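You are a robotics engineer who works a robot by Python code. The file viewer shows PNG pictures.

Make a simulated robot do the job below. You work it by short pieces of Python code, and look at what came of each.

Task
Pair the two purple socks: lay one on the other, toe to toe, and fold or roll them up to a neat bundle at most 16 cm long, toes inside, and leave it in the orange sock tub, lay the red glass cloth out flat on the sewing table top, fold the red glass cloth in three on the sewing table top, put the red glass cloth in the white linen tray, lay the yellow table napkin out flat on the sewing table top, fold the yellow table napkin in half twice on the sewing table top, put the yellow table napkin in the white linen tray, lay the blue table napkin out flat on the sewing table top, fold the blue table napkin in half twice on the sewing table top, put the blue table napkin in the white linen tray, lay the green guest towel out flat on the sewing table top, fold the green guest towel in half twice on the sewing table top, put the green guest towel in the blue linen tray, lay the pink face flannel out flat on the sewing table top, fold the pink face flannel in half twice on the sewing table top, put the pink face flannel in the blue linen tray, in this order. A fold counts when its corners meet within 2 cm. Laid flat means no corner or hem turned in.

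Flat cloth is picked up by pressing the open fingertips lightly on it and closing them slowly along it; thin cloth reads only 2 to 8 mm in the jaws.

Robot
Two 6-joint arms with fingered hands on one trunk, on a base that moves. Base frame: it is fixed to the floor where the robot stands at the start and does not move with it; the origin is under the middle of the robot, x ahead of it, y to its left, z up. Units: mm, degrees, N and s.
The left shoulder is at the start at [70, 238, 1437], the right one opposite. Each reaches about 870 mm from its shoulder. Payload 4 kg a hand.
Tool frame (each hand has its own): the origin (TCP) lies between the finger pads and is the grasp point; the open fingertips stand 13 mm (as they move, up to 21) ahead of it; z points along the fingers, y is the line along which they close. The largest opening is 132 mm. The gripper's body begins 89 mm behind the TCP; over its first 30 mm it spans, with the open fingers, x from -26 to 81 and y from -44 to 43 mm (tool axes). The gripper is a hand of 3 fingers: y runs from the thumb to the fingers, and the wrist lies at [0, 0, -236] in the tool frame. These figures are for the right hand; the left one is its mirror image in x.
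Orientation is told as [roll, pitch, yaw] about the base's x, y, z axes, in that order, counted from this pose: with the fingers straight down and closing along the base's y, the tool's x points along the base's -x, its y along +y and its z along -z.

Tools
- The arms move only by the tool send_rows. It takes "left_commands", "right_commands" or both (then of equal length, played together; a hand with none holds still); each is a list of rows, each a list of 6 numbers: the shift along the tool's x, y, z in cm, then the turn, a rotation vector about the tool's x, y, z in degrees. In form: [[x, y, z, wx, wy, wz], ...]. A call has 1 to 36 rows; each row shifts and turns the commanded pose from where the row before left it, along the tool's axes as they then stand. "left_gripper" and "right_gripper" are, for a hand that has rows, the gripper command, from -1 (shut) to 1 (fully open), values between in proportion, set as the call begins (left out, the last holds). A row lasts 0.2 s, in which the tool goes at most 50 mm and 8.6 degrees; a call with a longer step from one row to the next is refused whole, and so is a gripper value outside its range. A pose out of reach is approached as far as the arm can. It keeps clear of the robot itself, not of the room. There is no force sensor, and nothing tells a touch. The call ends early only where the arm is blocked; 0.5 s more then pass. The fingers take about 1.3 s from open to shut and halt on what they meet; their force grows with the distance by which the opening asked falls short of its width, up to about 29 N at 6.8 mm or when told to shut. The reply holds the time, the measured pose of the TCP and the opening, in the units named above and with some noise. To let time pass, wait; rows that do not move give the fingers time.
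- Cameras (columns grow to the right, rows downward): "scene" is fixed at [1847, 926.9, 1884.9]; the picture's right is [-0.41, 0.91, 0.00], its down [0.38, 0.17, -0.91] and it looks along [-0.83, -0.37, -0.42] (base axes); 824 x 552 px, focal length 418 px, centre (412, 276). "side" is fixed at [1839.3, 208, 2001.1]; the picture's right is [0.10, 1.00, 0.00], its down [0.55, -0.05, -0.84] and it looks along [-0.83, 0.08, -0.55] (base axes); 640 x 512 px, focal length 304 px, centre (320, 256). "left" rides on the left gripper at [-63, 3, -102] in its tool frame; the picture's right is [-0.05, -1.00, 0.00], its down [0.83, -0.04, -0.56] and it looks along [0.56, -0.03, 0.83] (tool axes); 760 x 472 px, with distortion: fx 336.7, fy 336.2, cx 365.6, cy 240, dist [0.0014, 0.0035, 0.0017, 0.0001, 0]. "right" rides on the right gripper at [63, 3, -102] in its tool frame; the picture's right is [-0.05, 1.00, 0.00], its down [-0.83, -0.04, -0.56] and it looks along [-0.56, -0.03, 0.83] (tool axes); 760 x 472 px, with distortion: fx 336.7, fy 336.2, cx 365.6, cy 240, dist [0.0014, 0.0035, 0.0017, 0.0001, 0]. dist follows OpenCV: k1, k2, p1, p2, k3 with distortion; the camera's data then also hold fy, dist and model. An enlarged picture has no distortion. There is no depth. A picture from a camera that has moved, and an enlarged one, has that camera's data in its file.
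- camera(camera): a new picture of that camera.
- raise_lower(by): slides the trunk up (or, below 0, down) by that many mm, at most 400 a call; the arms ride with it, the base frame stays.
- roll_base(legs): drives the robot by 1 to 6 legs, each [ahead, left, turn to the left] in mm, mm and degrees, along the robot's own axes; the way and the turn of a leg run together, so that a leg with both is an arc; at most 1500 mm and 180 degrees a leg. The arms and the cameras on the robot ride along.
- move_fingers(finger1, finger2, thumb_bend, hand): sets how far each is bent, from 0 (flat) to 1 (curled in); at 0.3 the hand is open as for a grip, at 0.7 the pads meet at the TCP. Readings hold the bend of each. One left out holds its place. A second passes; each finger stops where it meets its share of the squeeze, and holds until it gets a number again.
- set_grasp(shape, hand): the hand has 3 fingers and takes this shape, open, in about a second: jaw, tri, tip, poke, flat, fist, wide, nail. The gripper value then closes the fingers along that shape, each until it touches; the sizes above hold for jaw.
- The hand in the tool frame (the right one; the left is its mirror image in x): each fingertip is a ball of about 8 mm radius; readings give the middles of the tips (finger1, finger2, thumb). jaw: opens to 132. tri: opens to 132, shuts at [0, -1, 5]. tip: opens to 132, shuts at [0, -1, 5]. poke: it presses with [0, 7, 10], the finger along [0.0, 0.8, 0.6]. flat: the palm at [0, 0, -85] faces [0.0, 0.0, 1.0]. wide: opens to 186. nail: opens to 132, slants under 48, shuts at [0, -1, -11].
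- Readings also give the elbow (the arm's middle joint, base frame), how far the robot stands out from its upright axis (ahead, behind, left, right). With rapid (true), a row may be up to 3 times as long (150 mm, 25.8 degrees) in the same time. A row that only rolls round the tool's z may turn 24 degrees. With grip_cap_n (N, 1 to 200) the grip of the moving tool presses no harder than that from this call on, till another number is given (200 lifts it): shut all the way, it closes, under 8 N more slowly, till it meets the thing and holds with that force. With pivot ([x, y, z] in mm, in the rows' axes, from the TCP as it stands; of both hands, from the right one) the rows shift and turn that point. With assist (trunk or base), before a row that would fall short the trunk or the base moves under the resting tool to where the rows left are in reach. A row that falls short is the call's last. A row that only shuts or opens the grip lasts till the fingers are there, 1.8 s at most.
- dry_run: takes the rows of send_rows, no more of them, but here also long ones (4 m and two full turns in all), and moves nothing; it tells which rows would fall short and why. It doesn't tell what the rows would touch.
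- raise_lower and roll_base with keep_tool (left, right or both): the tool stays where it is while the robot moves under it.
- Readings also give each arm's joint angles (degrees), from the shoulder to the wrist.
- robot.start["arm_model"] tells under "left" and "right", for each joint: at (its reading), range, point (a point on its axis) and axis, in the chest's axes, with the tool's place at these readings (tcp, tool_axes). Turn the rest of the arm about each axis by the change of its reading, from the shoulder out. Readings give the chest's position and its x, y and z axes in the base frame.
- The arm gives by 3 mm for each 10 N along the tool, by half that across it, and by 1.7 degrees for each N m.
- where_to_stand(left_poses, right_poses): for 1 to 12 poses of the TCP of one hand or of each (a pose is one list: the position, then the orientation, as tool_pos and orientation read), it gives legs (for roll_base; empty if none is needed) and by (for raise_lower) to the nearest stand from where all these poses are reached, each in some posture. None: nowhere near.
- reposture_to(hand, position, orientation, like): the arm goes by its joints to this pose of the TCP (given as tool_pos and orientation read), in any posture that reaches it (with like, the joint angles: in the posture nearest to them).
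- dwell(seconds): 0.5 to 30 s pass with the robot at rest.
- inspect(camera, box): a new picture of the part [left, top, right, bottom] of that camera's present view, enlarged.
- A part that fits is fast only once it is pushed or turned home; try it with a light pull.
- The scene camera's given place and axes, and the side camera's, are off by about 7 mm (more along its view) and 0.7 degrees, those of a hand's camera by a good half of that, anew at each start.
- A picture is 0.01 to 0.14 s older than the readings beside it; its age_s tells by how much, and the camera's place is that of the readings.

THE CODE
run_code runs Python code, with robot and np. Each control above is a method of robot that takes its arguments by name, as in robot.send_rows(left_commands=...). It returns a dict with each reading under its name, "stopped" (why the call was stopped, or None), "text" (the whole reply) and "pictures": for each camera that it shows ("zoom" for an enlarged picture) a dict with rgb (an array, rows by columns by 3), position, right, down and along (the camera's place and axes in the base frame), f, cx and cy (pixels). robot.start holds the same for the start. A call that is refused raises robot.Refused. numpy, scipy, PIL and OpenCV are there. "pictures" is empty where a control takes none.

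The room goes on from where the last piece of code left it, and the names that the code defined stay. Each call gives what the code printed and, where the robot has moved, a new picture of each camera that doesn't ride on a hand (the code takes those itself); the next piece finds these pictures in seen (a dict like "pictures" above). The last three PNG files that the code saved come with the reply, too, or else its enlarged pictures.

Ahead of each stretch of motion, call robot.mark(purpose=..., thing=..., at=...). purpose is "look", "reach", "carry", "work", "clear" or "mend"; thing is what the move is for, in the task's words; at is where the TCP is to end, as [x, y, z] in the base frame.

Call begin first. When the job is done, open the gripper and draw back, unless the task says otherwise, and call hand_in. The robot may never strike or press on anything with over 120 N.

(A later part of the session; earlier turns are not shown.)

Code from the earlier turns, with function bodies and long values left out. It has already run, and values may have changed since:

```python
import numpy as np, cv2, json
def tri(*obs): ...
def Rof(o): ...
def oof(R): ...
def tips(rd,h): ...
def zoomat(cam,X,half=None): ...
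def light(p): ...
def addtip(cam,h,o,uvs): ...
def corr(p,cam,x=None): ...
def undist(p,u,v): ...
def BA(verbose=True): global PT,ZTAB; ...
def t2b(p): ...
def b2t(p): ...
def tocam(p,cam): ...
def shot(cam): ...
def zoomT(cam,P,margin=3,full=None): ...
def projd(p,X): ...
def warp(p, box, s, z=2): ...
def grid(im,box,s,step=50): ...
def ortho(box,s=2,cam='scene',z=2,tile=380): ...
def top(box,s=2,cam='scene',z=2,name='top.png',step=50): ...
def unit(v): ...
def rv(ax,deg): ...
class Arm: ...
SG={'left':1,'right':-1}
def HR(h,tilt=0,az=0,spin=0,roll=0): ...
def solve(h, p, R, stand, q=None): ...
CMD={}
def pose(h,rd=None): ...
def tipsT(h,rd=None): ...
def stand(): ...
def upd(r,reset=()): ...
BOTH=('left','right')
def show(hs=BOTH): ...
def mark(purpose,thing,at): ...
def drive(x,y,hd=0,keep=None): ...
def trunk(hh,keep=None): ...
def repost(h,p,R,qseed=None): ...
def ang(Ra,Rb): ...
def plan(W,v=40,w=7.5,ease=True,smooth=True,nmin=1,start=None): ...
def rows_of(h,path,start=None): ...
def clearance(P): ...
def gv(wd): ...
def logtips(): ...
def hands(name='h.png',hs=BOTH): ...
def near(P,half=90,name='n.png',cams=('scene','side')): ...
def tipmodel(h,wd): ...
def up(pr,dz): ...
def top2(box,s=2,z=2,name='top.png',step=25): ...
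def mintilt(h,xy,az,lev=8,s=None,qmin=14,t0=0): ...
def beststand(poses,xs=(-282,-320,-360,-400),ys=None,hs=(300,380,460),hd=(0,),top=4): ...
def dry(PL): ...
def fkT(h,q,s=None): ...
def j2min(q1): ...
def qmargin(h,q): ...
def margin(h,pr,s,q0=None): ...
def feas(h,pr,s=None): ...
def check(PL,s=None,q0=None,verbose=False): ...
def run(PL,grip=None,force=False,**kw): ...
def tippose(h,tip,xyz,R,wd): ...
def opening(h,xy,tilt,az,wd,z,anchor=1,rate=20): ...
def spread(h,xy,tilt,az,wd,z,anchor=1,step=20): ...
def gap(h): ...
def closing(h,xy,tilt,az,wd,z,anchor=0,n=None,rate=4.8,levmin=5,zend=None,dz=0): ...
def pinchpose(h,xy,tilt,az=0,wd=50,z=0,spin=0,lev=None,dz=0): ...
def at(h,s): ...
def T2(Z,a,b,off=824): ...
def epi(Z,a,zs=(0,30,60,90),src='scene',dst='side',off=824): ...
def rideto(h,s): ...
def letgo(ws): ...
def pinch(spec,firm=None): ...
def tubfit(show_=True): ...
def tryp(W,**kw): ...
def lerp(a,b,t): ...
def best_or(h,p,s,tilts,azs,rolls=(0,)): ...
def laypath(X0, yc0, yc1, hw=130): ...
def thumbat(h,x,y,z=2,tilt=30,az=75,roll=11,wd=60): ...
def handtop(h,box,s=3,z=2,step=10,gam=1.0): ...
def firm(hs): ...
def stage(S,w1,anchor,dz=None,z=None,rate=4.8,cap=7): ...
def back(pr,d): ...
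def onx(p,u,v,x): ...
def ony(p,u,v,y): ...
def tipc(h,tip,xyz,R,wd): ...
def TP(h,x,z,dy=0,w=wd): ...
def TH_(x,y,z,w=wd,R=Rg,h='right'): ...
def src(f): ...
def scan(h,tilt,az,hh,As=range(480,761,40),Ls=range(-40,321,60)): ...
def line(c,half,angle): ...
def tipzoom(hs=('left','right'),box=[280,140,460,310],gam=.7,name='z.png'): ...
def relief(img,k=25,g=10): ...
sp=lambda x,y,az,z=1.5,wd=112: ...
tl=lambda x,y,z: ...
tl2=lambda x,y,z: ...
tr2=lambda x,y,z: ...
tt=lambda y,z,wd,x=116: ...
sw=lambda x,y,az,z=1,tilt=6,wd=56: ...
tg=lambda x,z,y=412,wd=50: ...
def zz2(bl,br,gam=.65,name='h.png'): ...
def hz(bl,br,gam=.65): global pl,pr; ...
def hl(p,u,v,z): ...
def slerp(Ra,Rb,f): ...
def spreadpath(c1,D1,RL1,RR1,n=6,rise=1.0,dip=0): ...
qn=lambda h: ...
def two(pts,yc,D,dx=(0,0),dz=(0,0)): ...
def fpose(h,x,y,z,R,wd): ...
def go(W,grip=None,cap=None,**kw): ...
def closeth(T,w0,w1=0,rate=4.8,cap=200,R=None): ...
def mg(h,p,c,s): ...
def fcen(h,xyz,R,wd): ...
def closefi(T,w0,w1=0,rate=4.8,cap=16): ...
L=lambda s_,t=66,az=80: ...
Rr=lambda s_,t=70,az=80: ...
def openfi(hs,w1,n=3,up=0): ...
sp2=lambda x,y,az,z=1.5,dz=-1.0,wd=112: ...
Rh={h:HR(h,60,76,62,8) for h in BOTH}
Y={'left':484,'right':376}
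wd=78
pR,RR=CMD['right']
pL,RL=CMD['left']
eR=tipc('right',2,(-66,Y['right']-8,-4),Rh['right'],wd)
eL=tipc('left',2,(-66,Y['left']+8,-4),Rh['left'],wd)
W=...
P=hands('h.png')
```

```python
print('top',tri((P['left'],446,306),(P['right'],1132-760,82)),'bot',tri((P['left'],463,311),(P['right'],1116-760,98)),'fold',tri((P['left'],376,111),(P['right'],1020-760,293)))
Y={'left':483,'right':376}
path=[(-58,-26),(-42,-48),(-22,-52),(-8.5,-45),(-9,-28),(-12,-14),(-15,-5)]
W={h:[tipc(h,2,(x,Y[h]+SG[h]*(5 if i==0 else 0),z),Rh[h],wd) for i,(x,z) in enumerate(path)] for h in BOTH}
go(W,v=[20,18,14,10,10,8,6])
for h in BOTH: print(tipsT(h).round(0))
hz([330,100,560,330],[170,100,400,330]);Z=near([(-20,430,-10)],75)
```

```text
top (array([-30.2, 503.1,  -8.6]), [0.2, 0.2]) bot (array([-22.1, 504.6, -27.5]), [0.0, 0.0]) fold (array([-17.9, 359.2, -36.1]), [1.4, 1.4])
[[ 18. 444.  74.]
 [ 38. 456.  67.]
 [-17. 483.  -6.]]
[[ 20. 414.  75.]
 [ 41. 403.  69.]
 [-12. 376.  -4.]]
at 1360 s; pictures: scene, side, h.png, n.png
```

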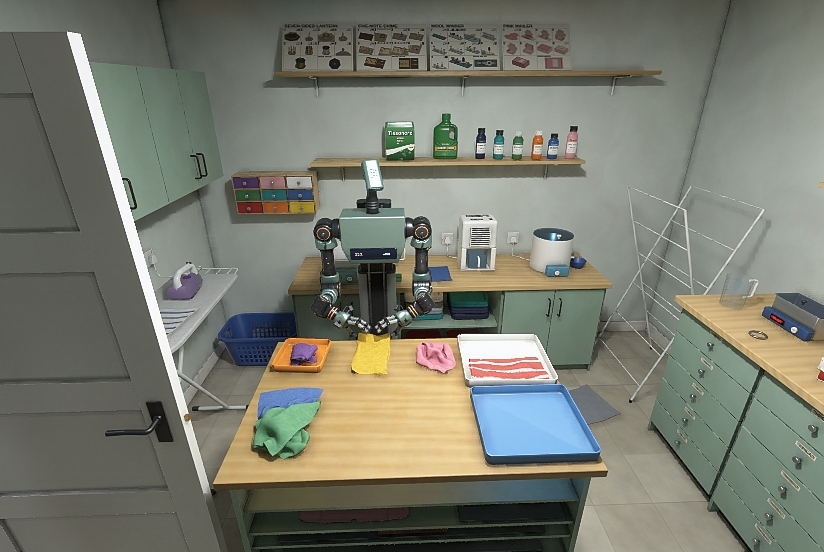

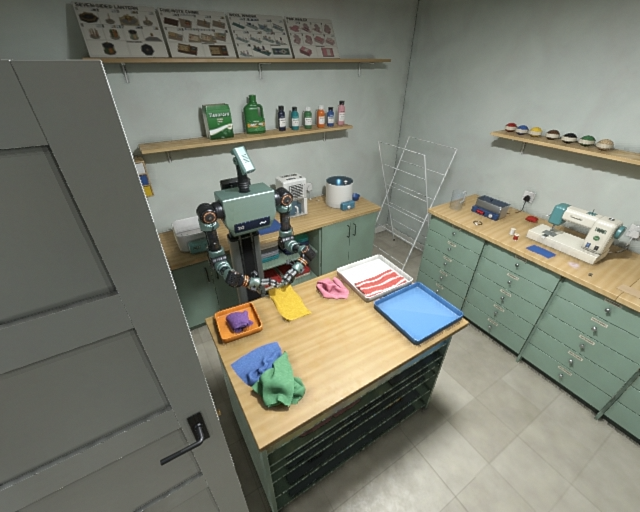

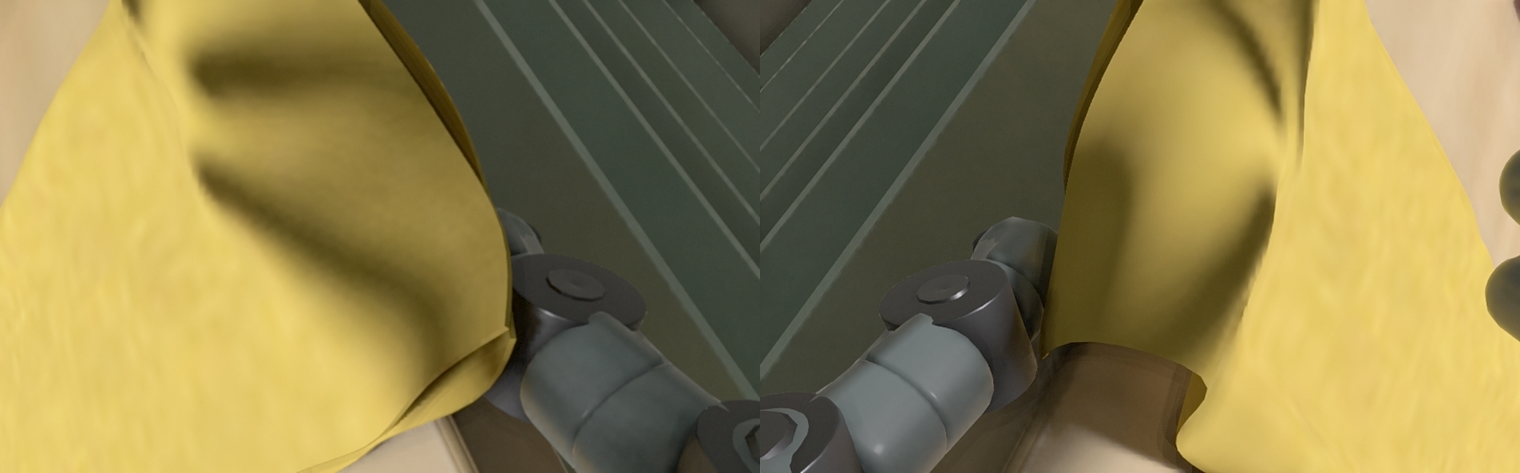

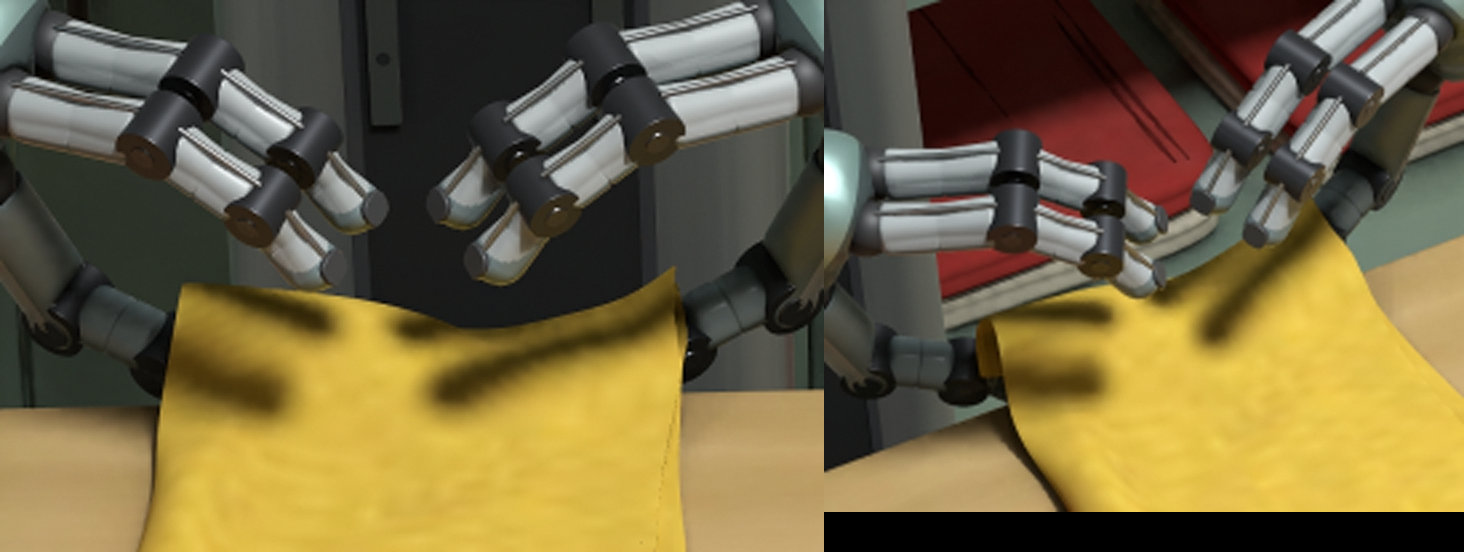

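```python
closeth({'left':(-16,484,-2),'right':(-20,376,-2)},wd,cap=16)
hz([270,120,500,320],[230,120,460,320]);Z=near([(-20,430,-10)],75);top2((-70,320,240,640),s=2)
```

```text
{'left': array([14.8, 20.8]), 'right': array([11.3, 13.6])}
at 1364 s; pictures: scene, side, h.png, n.png, top.png
```

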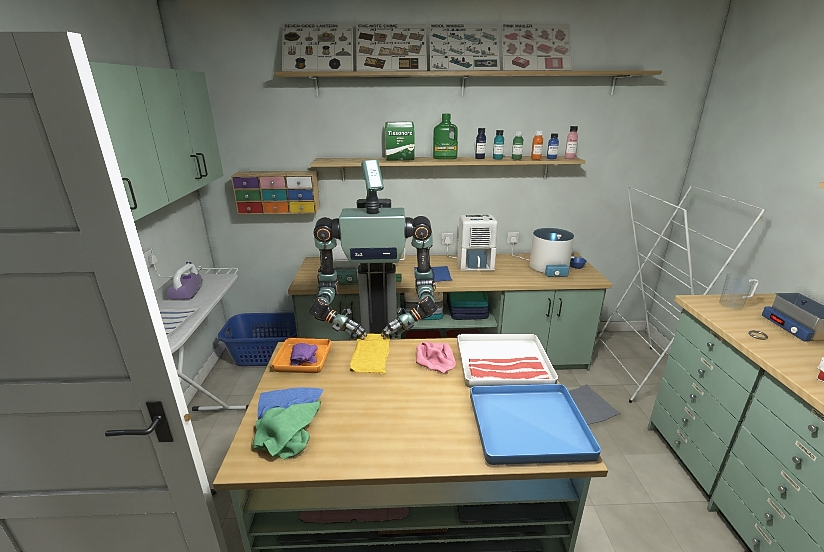

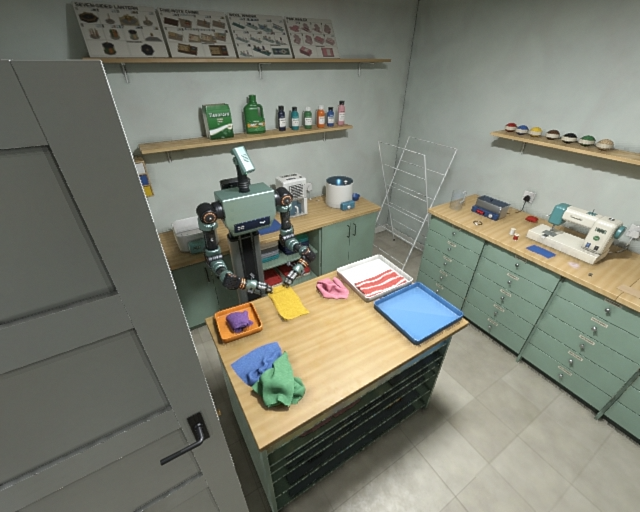

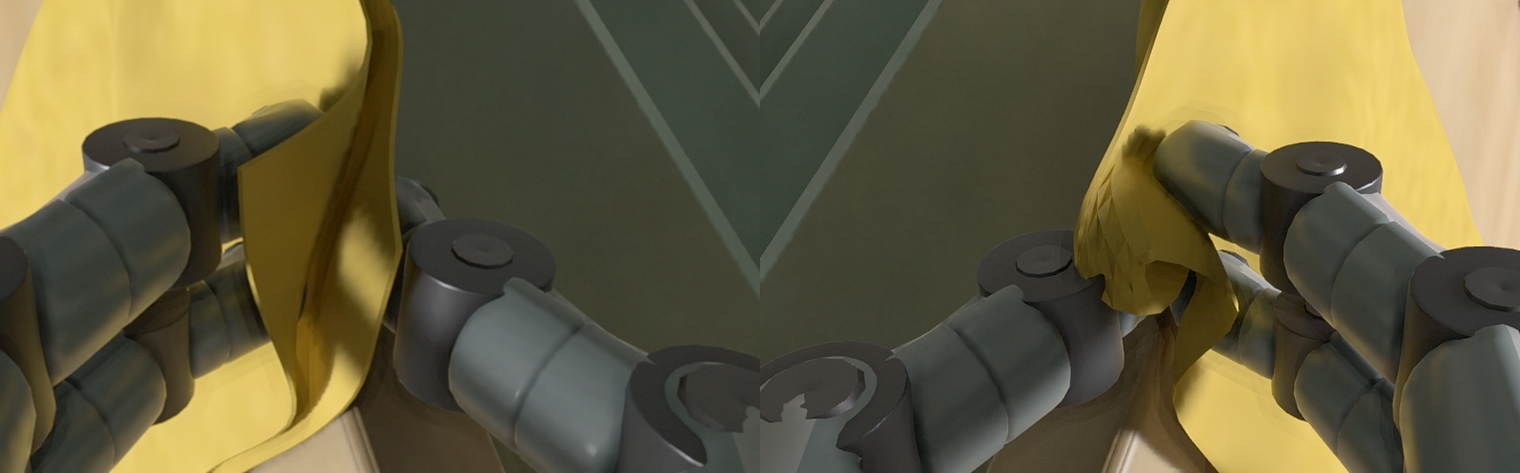

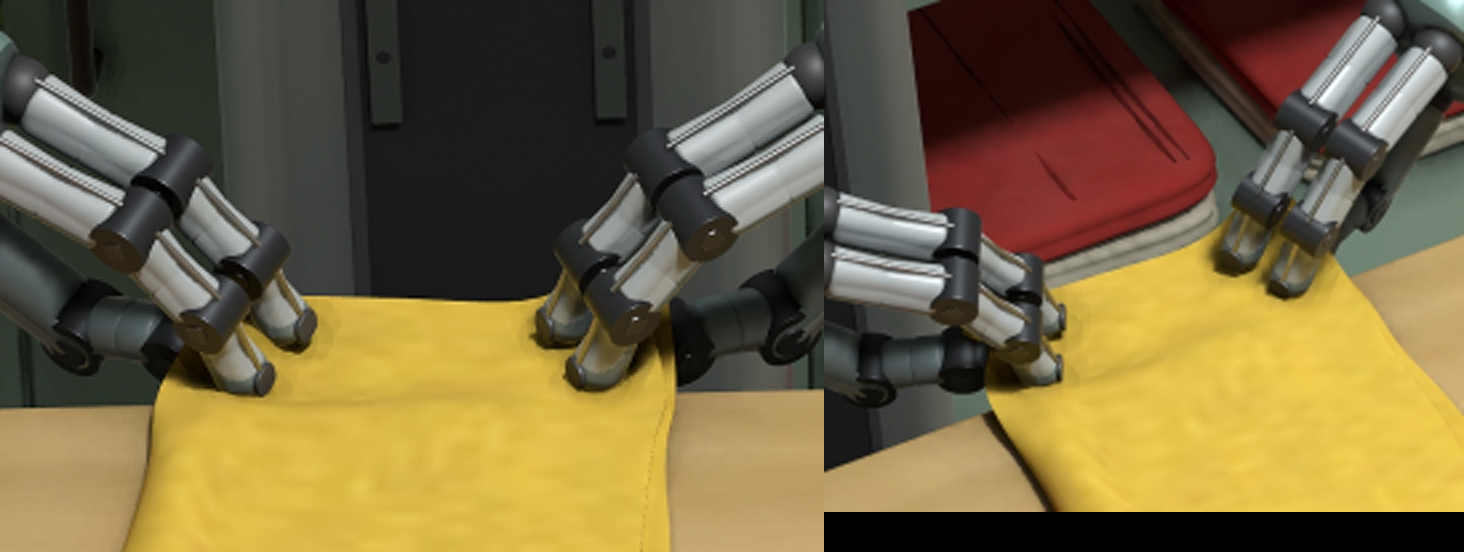

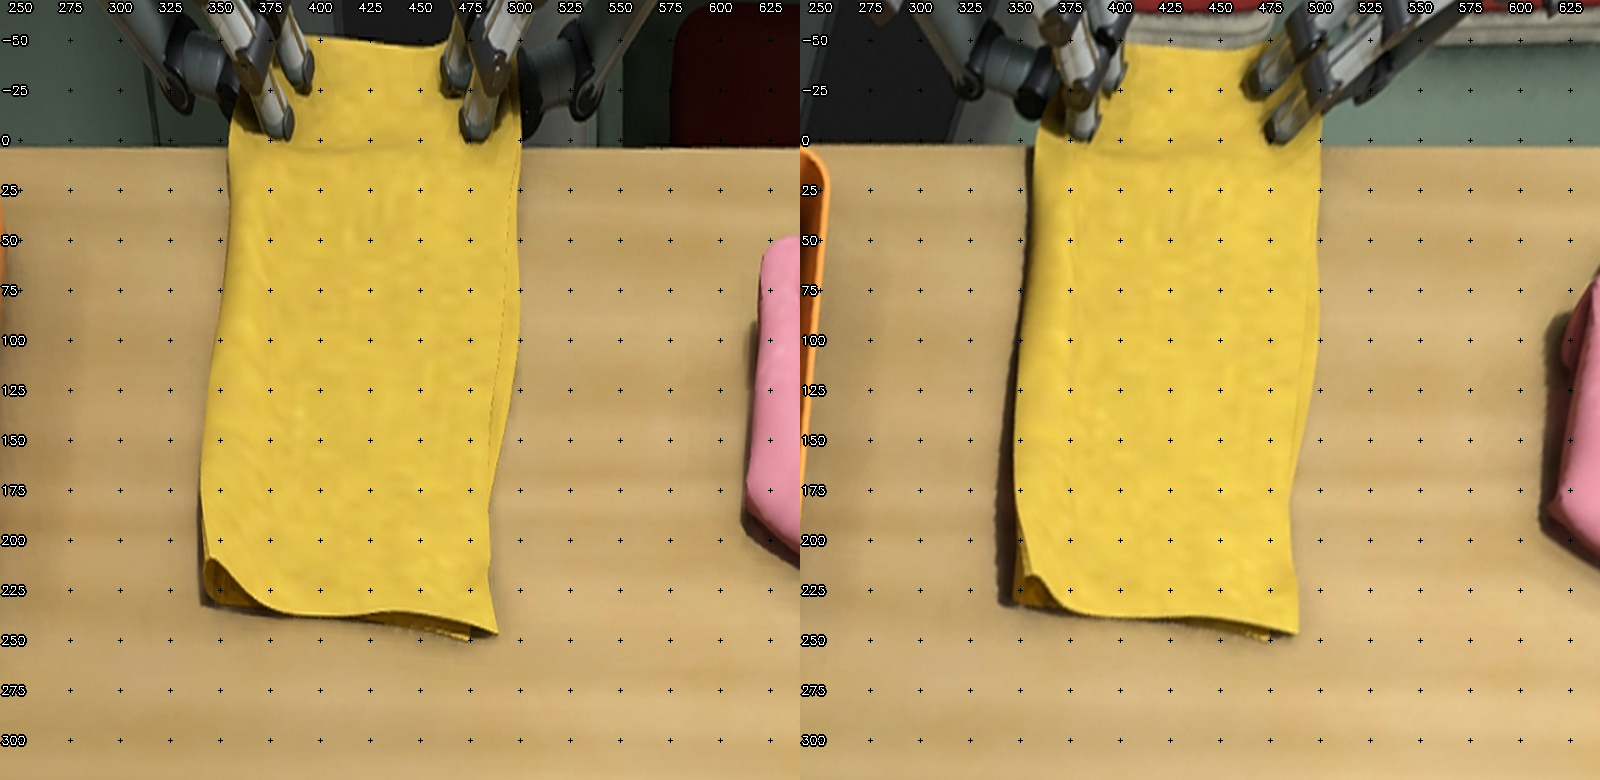

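```python
pL,RL=CMD['left'];pR,RR=CMD['right'];print(pL.round(),pR.round())
W={'left':[],'right':[]}
for (x,z,f,s_,t,az,ro) in((-8,36,.05,56,60,76,6),(18,76,.15,38,60,78,2),(60,102,.32,10,60,80,0),(110,104,.55,-18,59,80,0),(158,84,.78,-42,58,80,0),(192,56,.93,-60,57,80,0),(207,40,1,-70,57,80,0)):
    W['left'].append((np.array([x,pL[1]+(466-pL[1])*f,z]),HR('left',t,az+3*f,s_,ro)));W['right'].append((np.array([x-3-12*f,pR[1]+(364-pR[1])*f,z]),HR('right',t,az-3*f,s_,ro)))
mark('work','yellow table napkin',W['right'][-1][0])
go(W,v=16)
show(BOTH);print(gap('left'),gap('right'))
top2((40,300,280,560),s=2.8)
Z=near([(220,350,20),(220,490,20)],40)
```

```text
[-14. 485.   6.] [-18. 375.   6.]
left tcp [206.3 465.3  38.3] err [-0.7 -0.7 -1.7] ang 0.3 w 0.0 tipz [26.1 17.6 34.6] q [ 43.  -0.  50.  57. -85.  76.]
right tcp [195.2 364.1  40.4] err [3.2 0.1 0.4] ang 0.2 w 0.1 tipz [27.3 21.1 32.5] q [ 34.   2.  64.  57. -84.  83.]
stand [-441.8  427.2   -0.4  402.8] t 1369.1
[13.3 15.7] [9.9 9.7]
at 1371 s; pictures: scene, side, top.png, n.png
```

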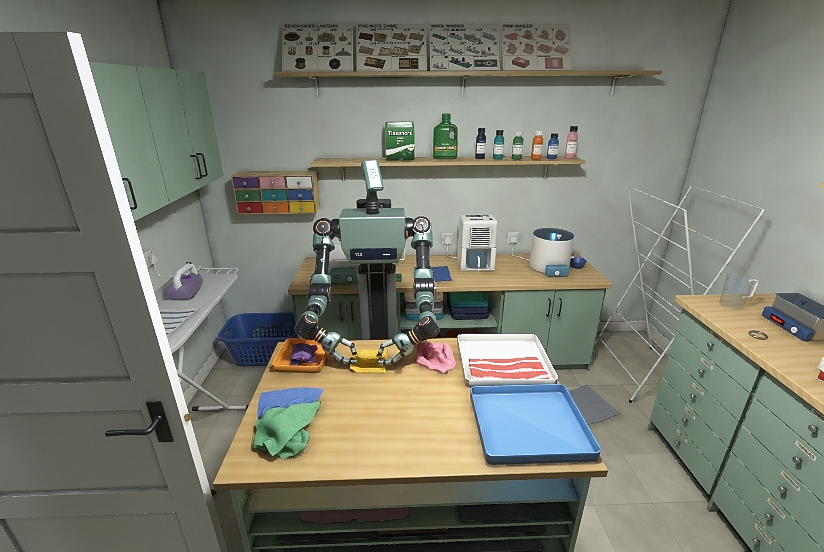

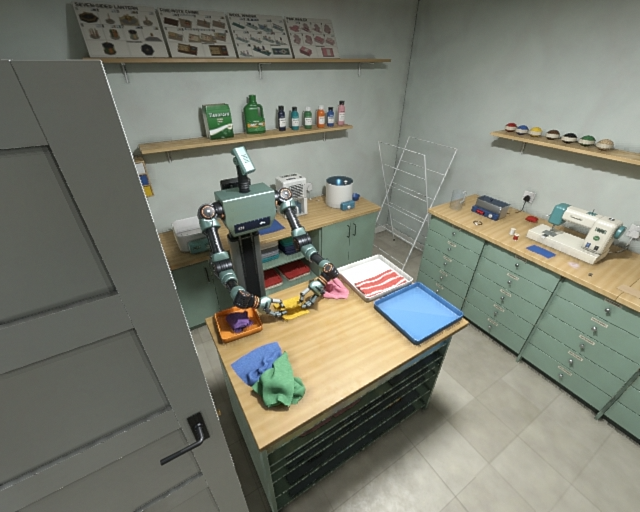

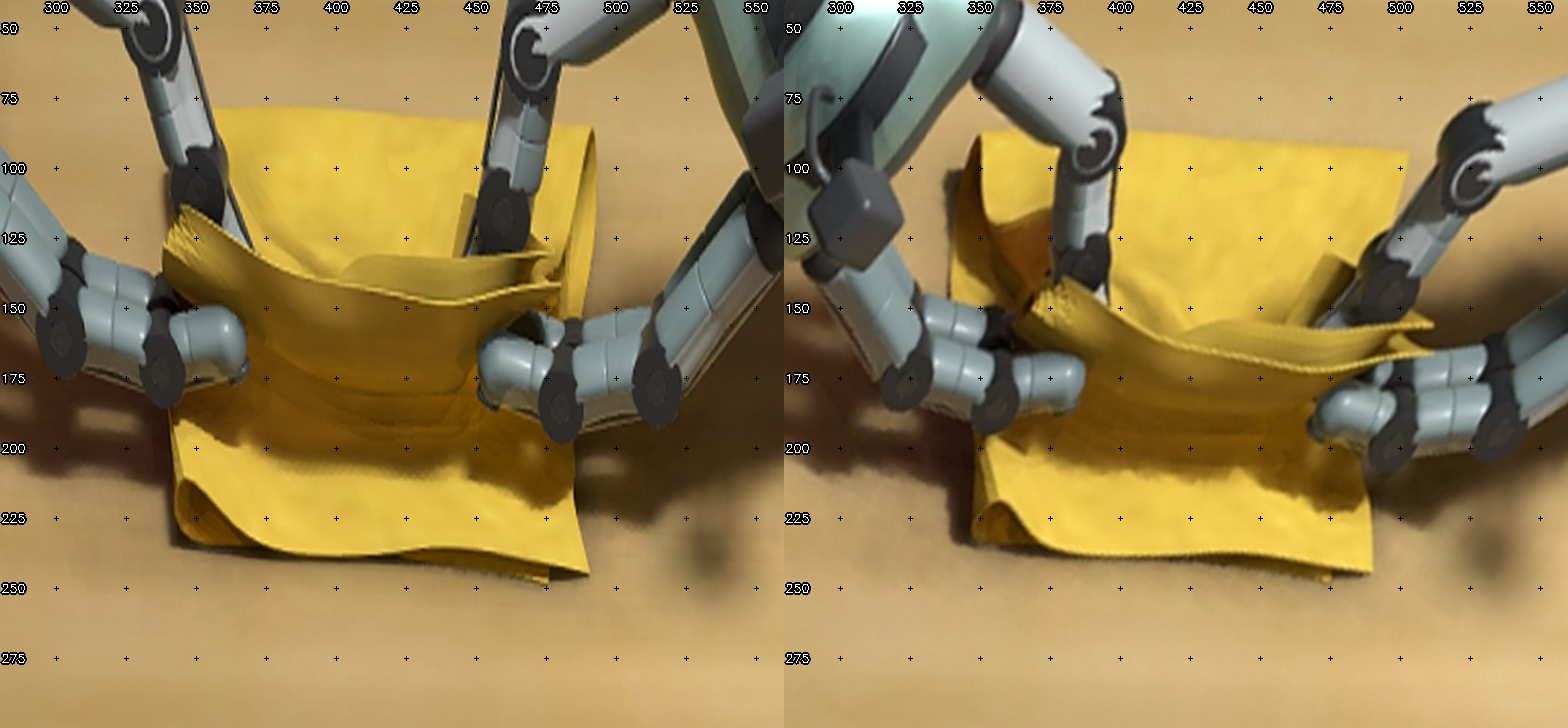

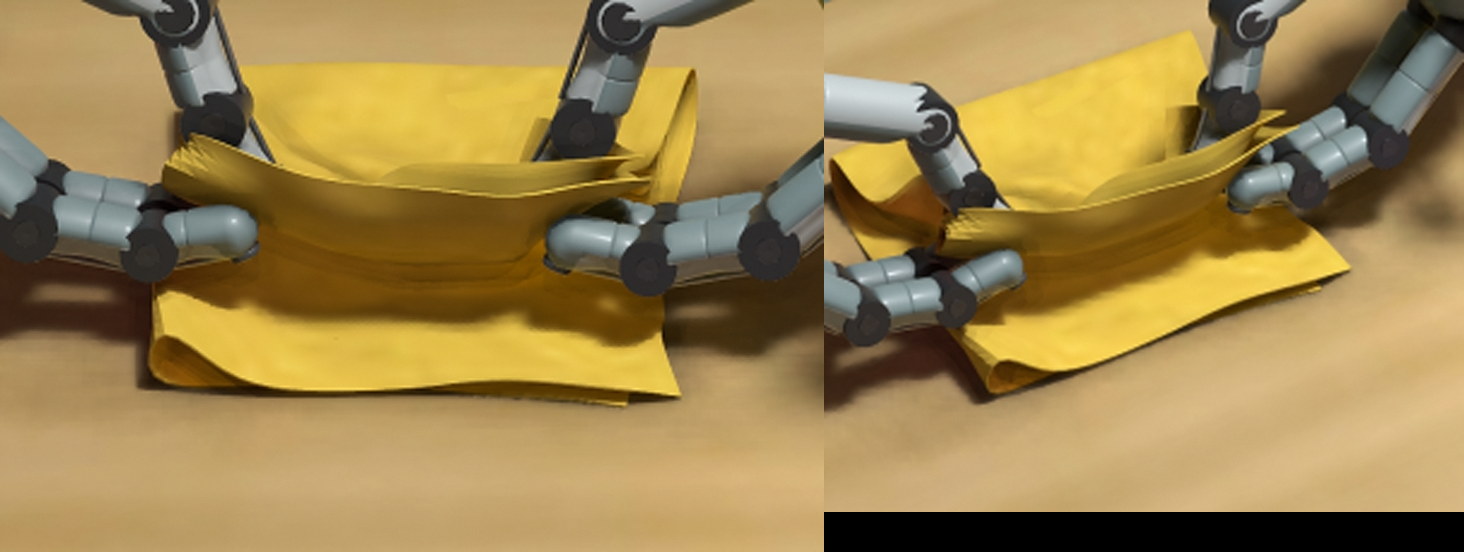

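```python
go({'left':[(np.array([222,467,29.]),HR('left',57,82,-84,0))],'right':[(np.array([204,364,30.]),HR('right',57,77,-84,0))]},v=6,w=5)
show(BOTH)
top2((40,300,280,560),s=2.8)
Z=near([(220,350,20),(220,490,20)],40)
```

```text
left tcp [222.4 465.3  27.2] err [ 0.4 -1.7 -1.8] ang 0.5 w 0.0 tipz [12.4  8.7 24. ] q [ 47.  -0.  40.  57. -82.  85.]
right tcp [206.3 363.8  29.9] err [ 2.3 -0.2 -0.1] ang 0.1 w 0.1 tipz [14.1 12.7 22.3] q [ 37.   2.  58.  57. -83.  94.]
stand [-441.4  427.2   -0.4  402.8] t 1375.1
at 1375 s; pictures: scene, side, top.png, n.png
```

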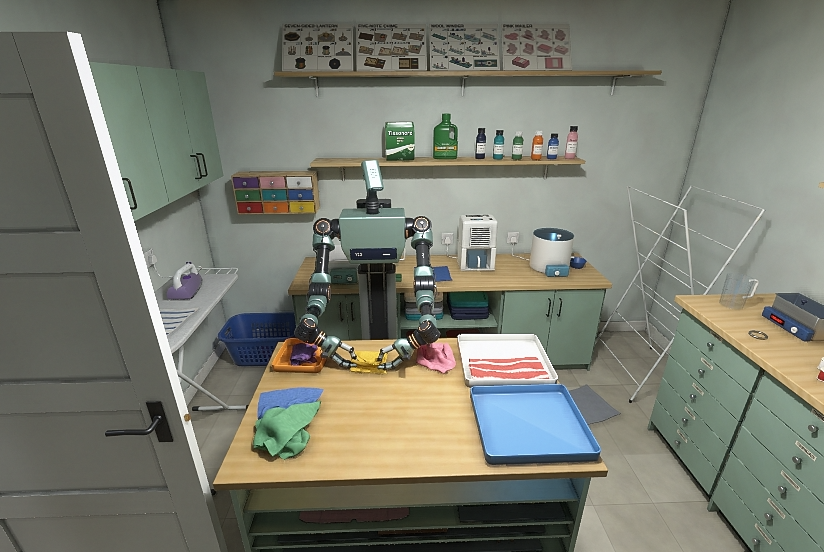

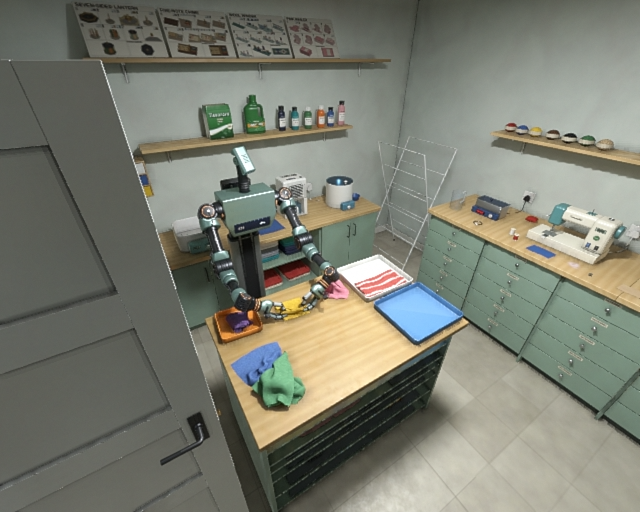

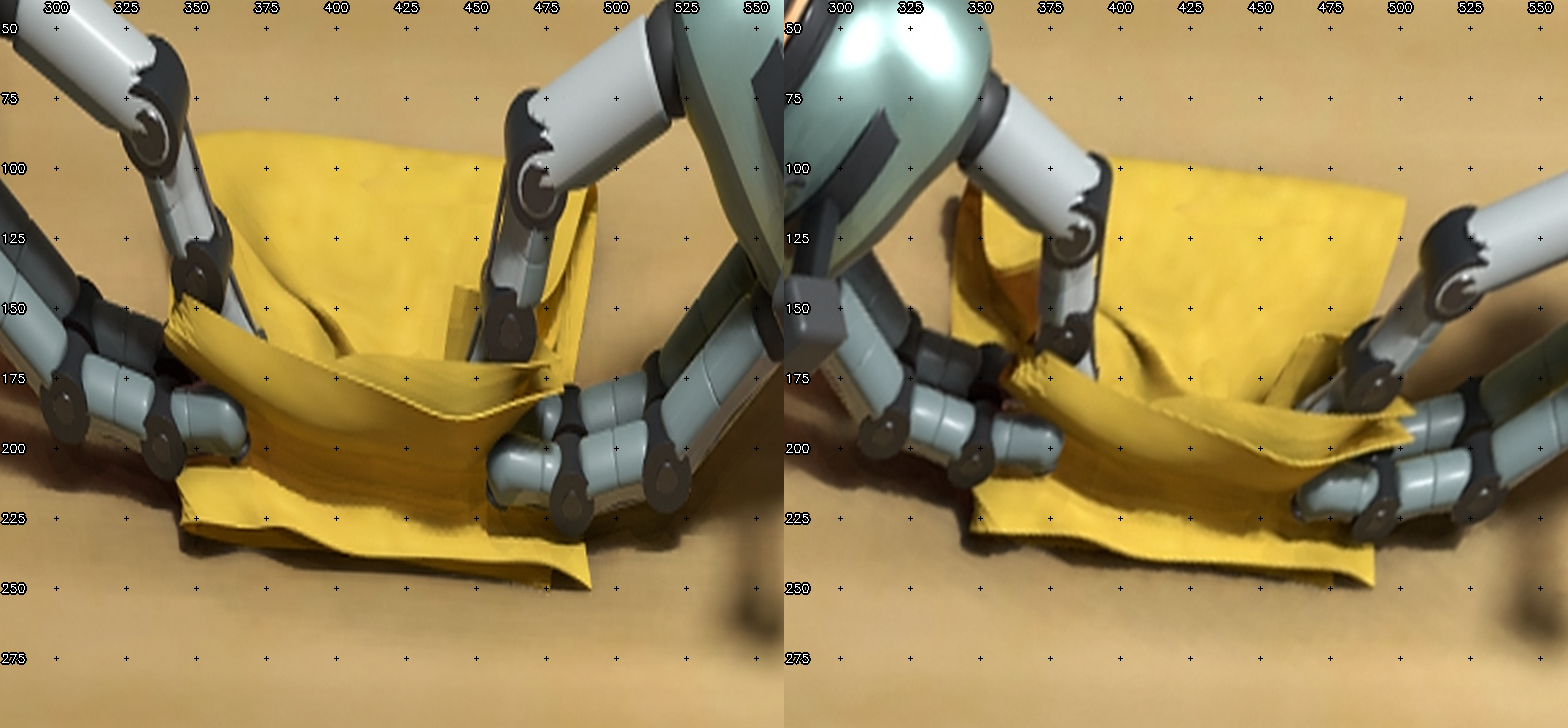

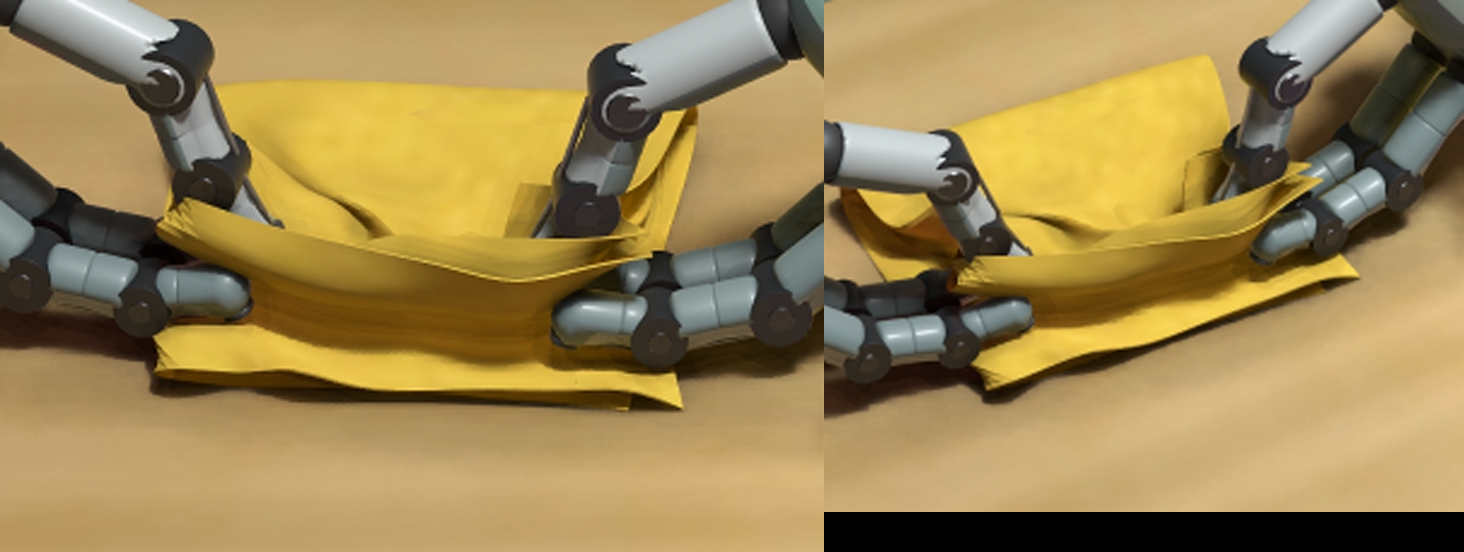

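```python
pL,RL=CMD['left'];pR,RR=CMD['right']
go({'left':[(pL+[4,2,1],RL)],'right':[(pR+[1,0,2],RR)]},v=4)
mark('clear','yellow table napkin',pR+[0,-50,60])
openfi(BOTH,26,up=1)
top2((40,300,280,560),s=2.8)
Z=near([(220,350,20),(220,490,20)],40)
```

```text
at 1377 s; pictures: scene, side, top.png, n.png
```

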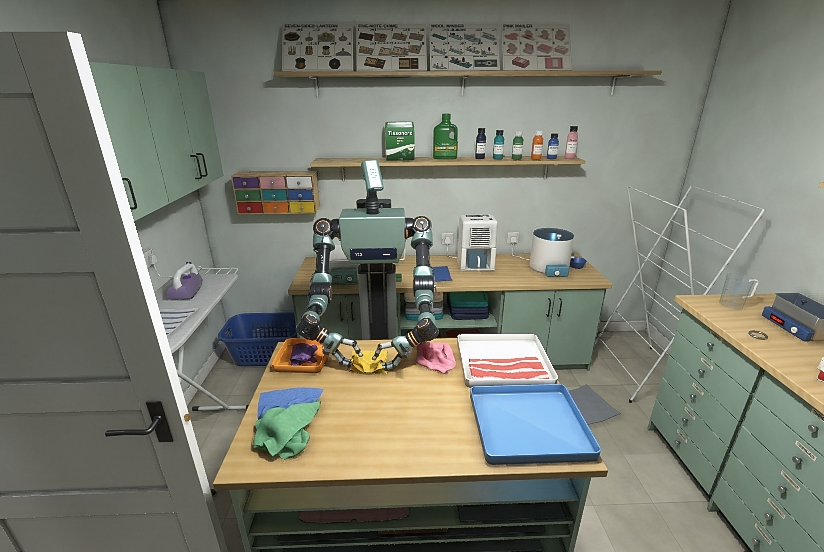

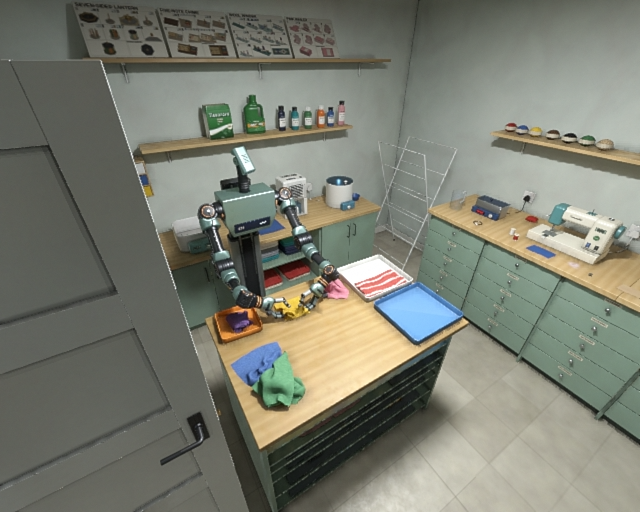

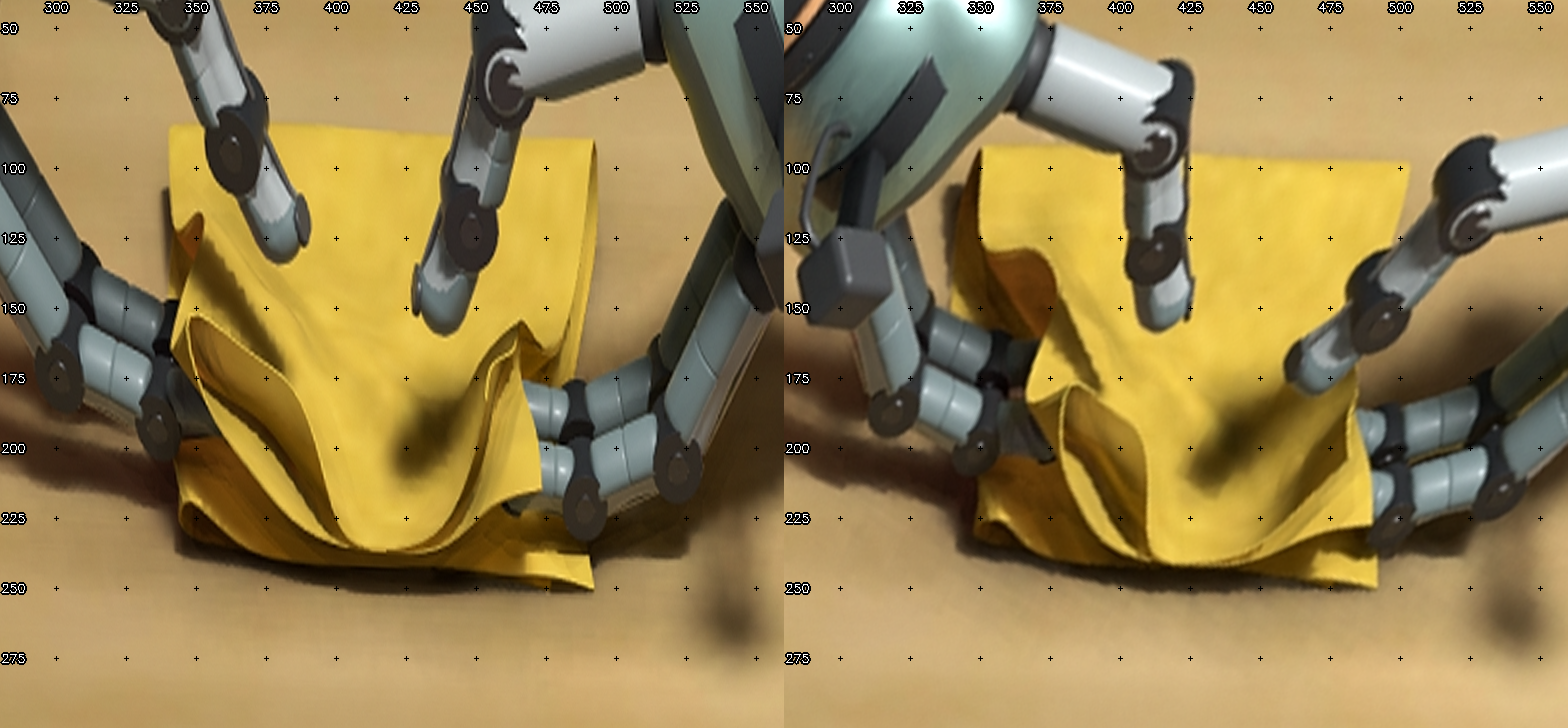

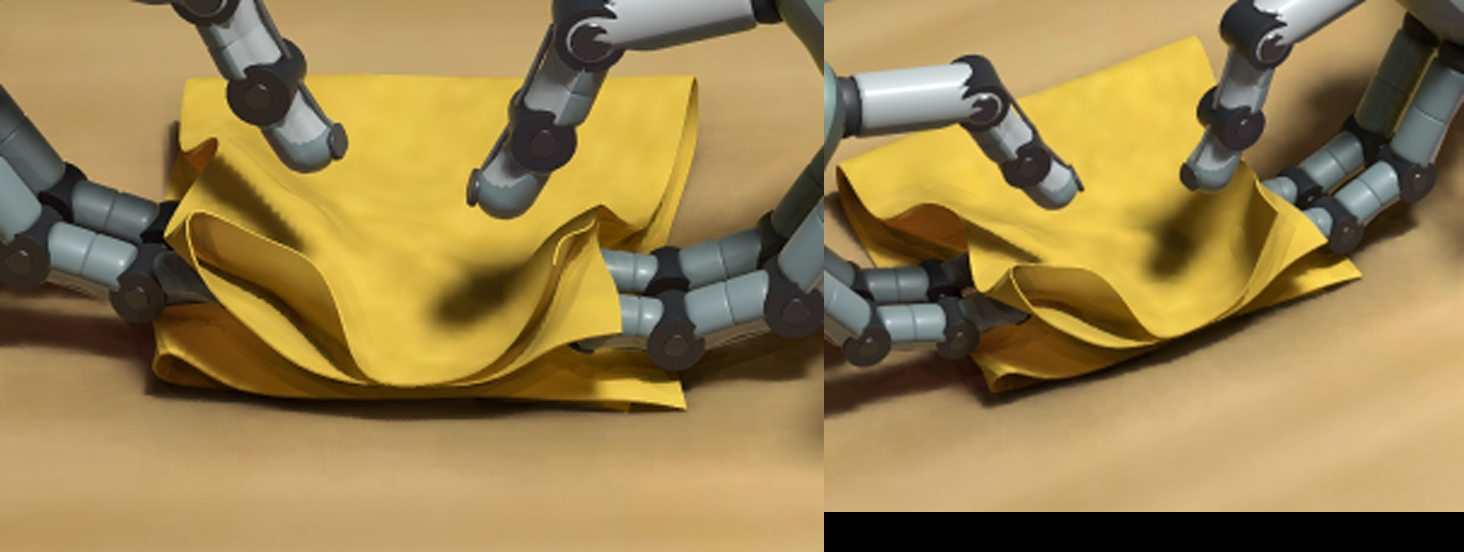

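```python
pL,RL=CMD['left'];pR,RR=CMD['right']
W={'left':[(pL+[2,18,0],RL),(pL+[4,42,4],RL),(pL+[2,54,26],RL),(pL+[-20,75,80],HR('left',54,74,-60,0))],
   'right':[(pR+[2,-18,1],RR),(pR+[4,-40,6],RR),(pR+[2,-50,28],RR),(pR+[-15,-62,80],HR('right',50,66,-55,0))]}
go(W,v=[7,9,18,35])
top2((60,300,300,560),s=3)
Z1=near([(245,482,15)],30,'n1.png');Z=near([(170,350,20),(170,490,20)],70)
```

```text
at 1380 s; pictures: scene, side, top.png, n1.png, n.png
```

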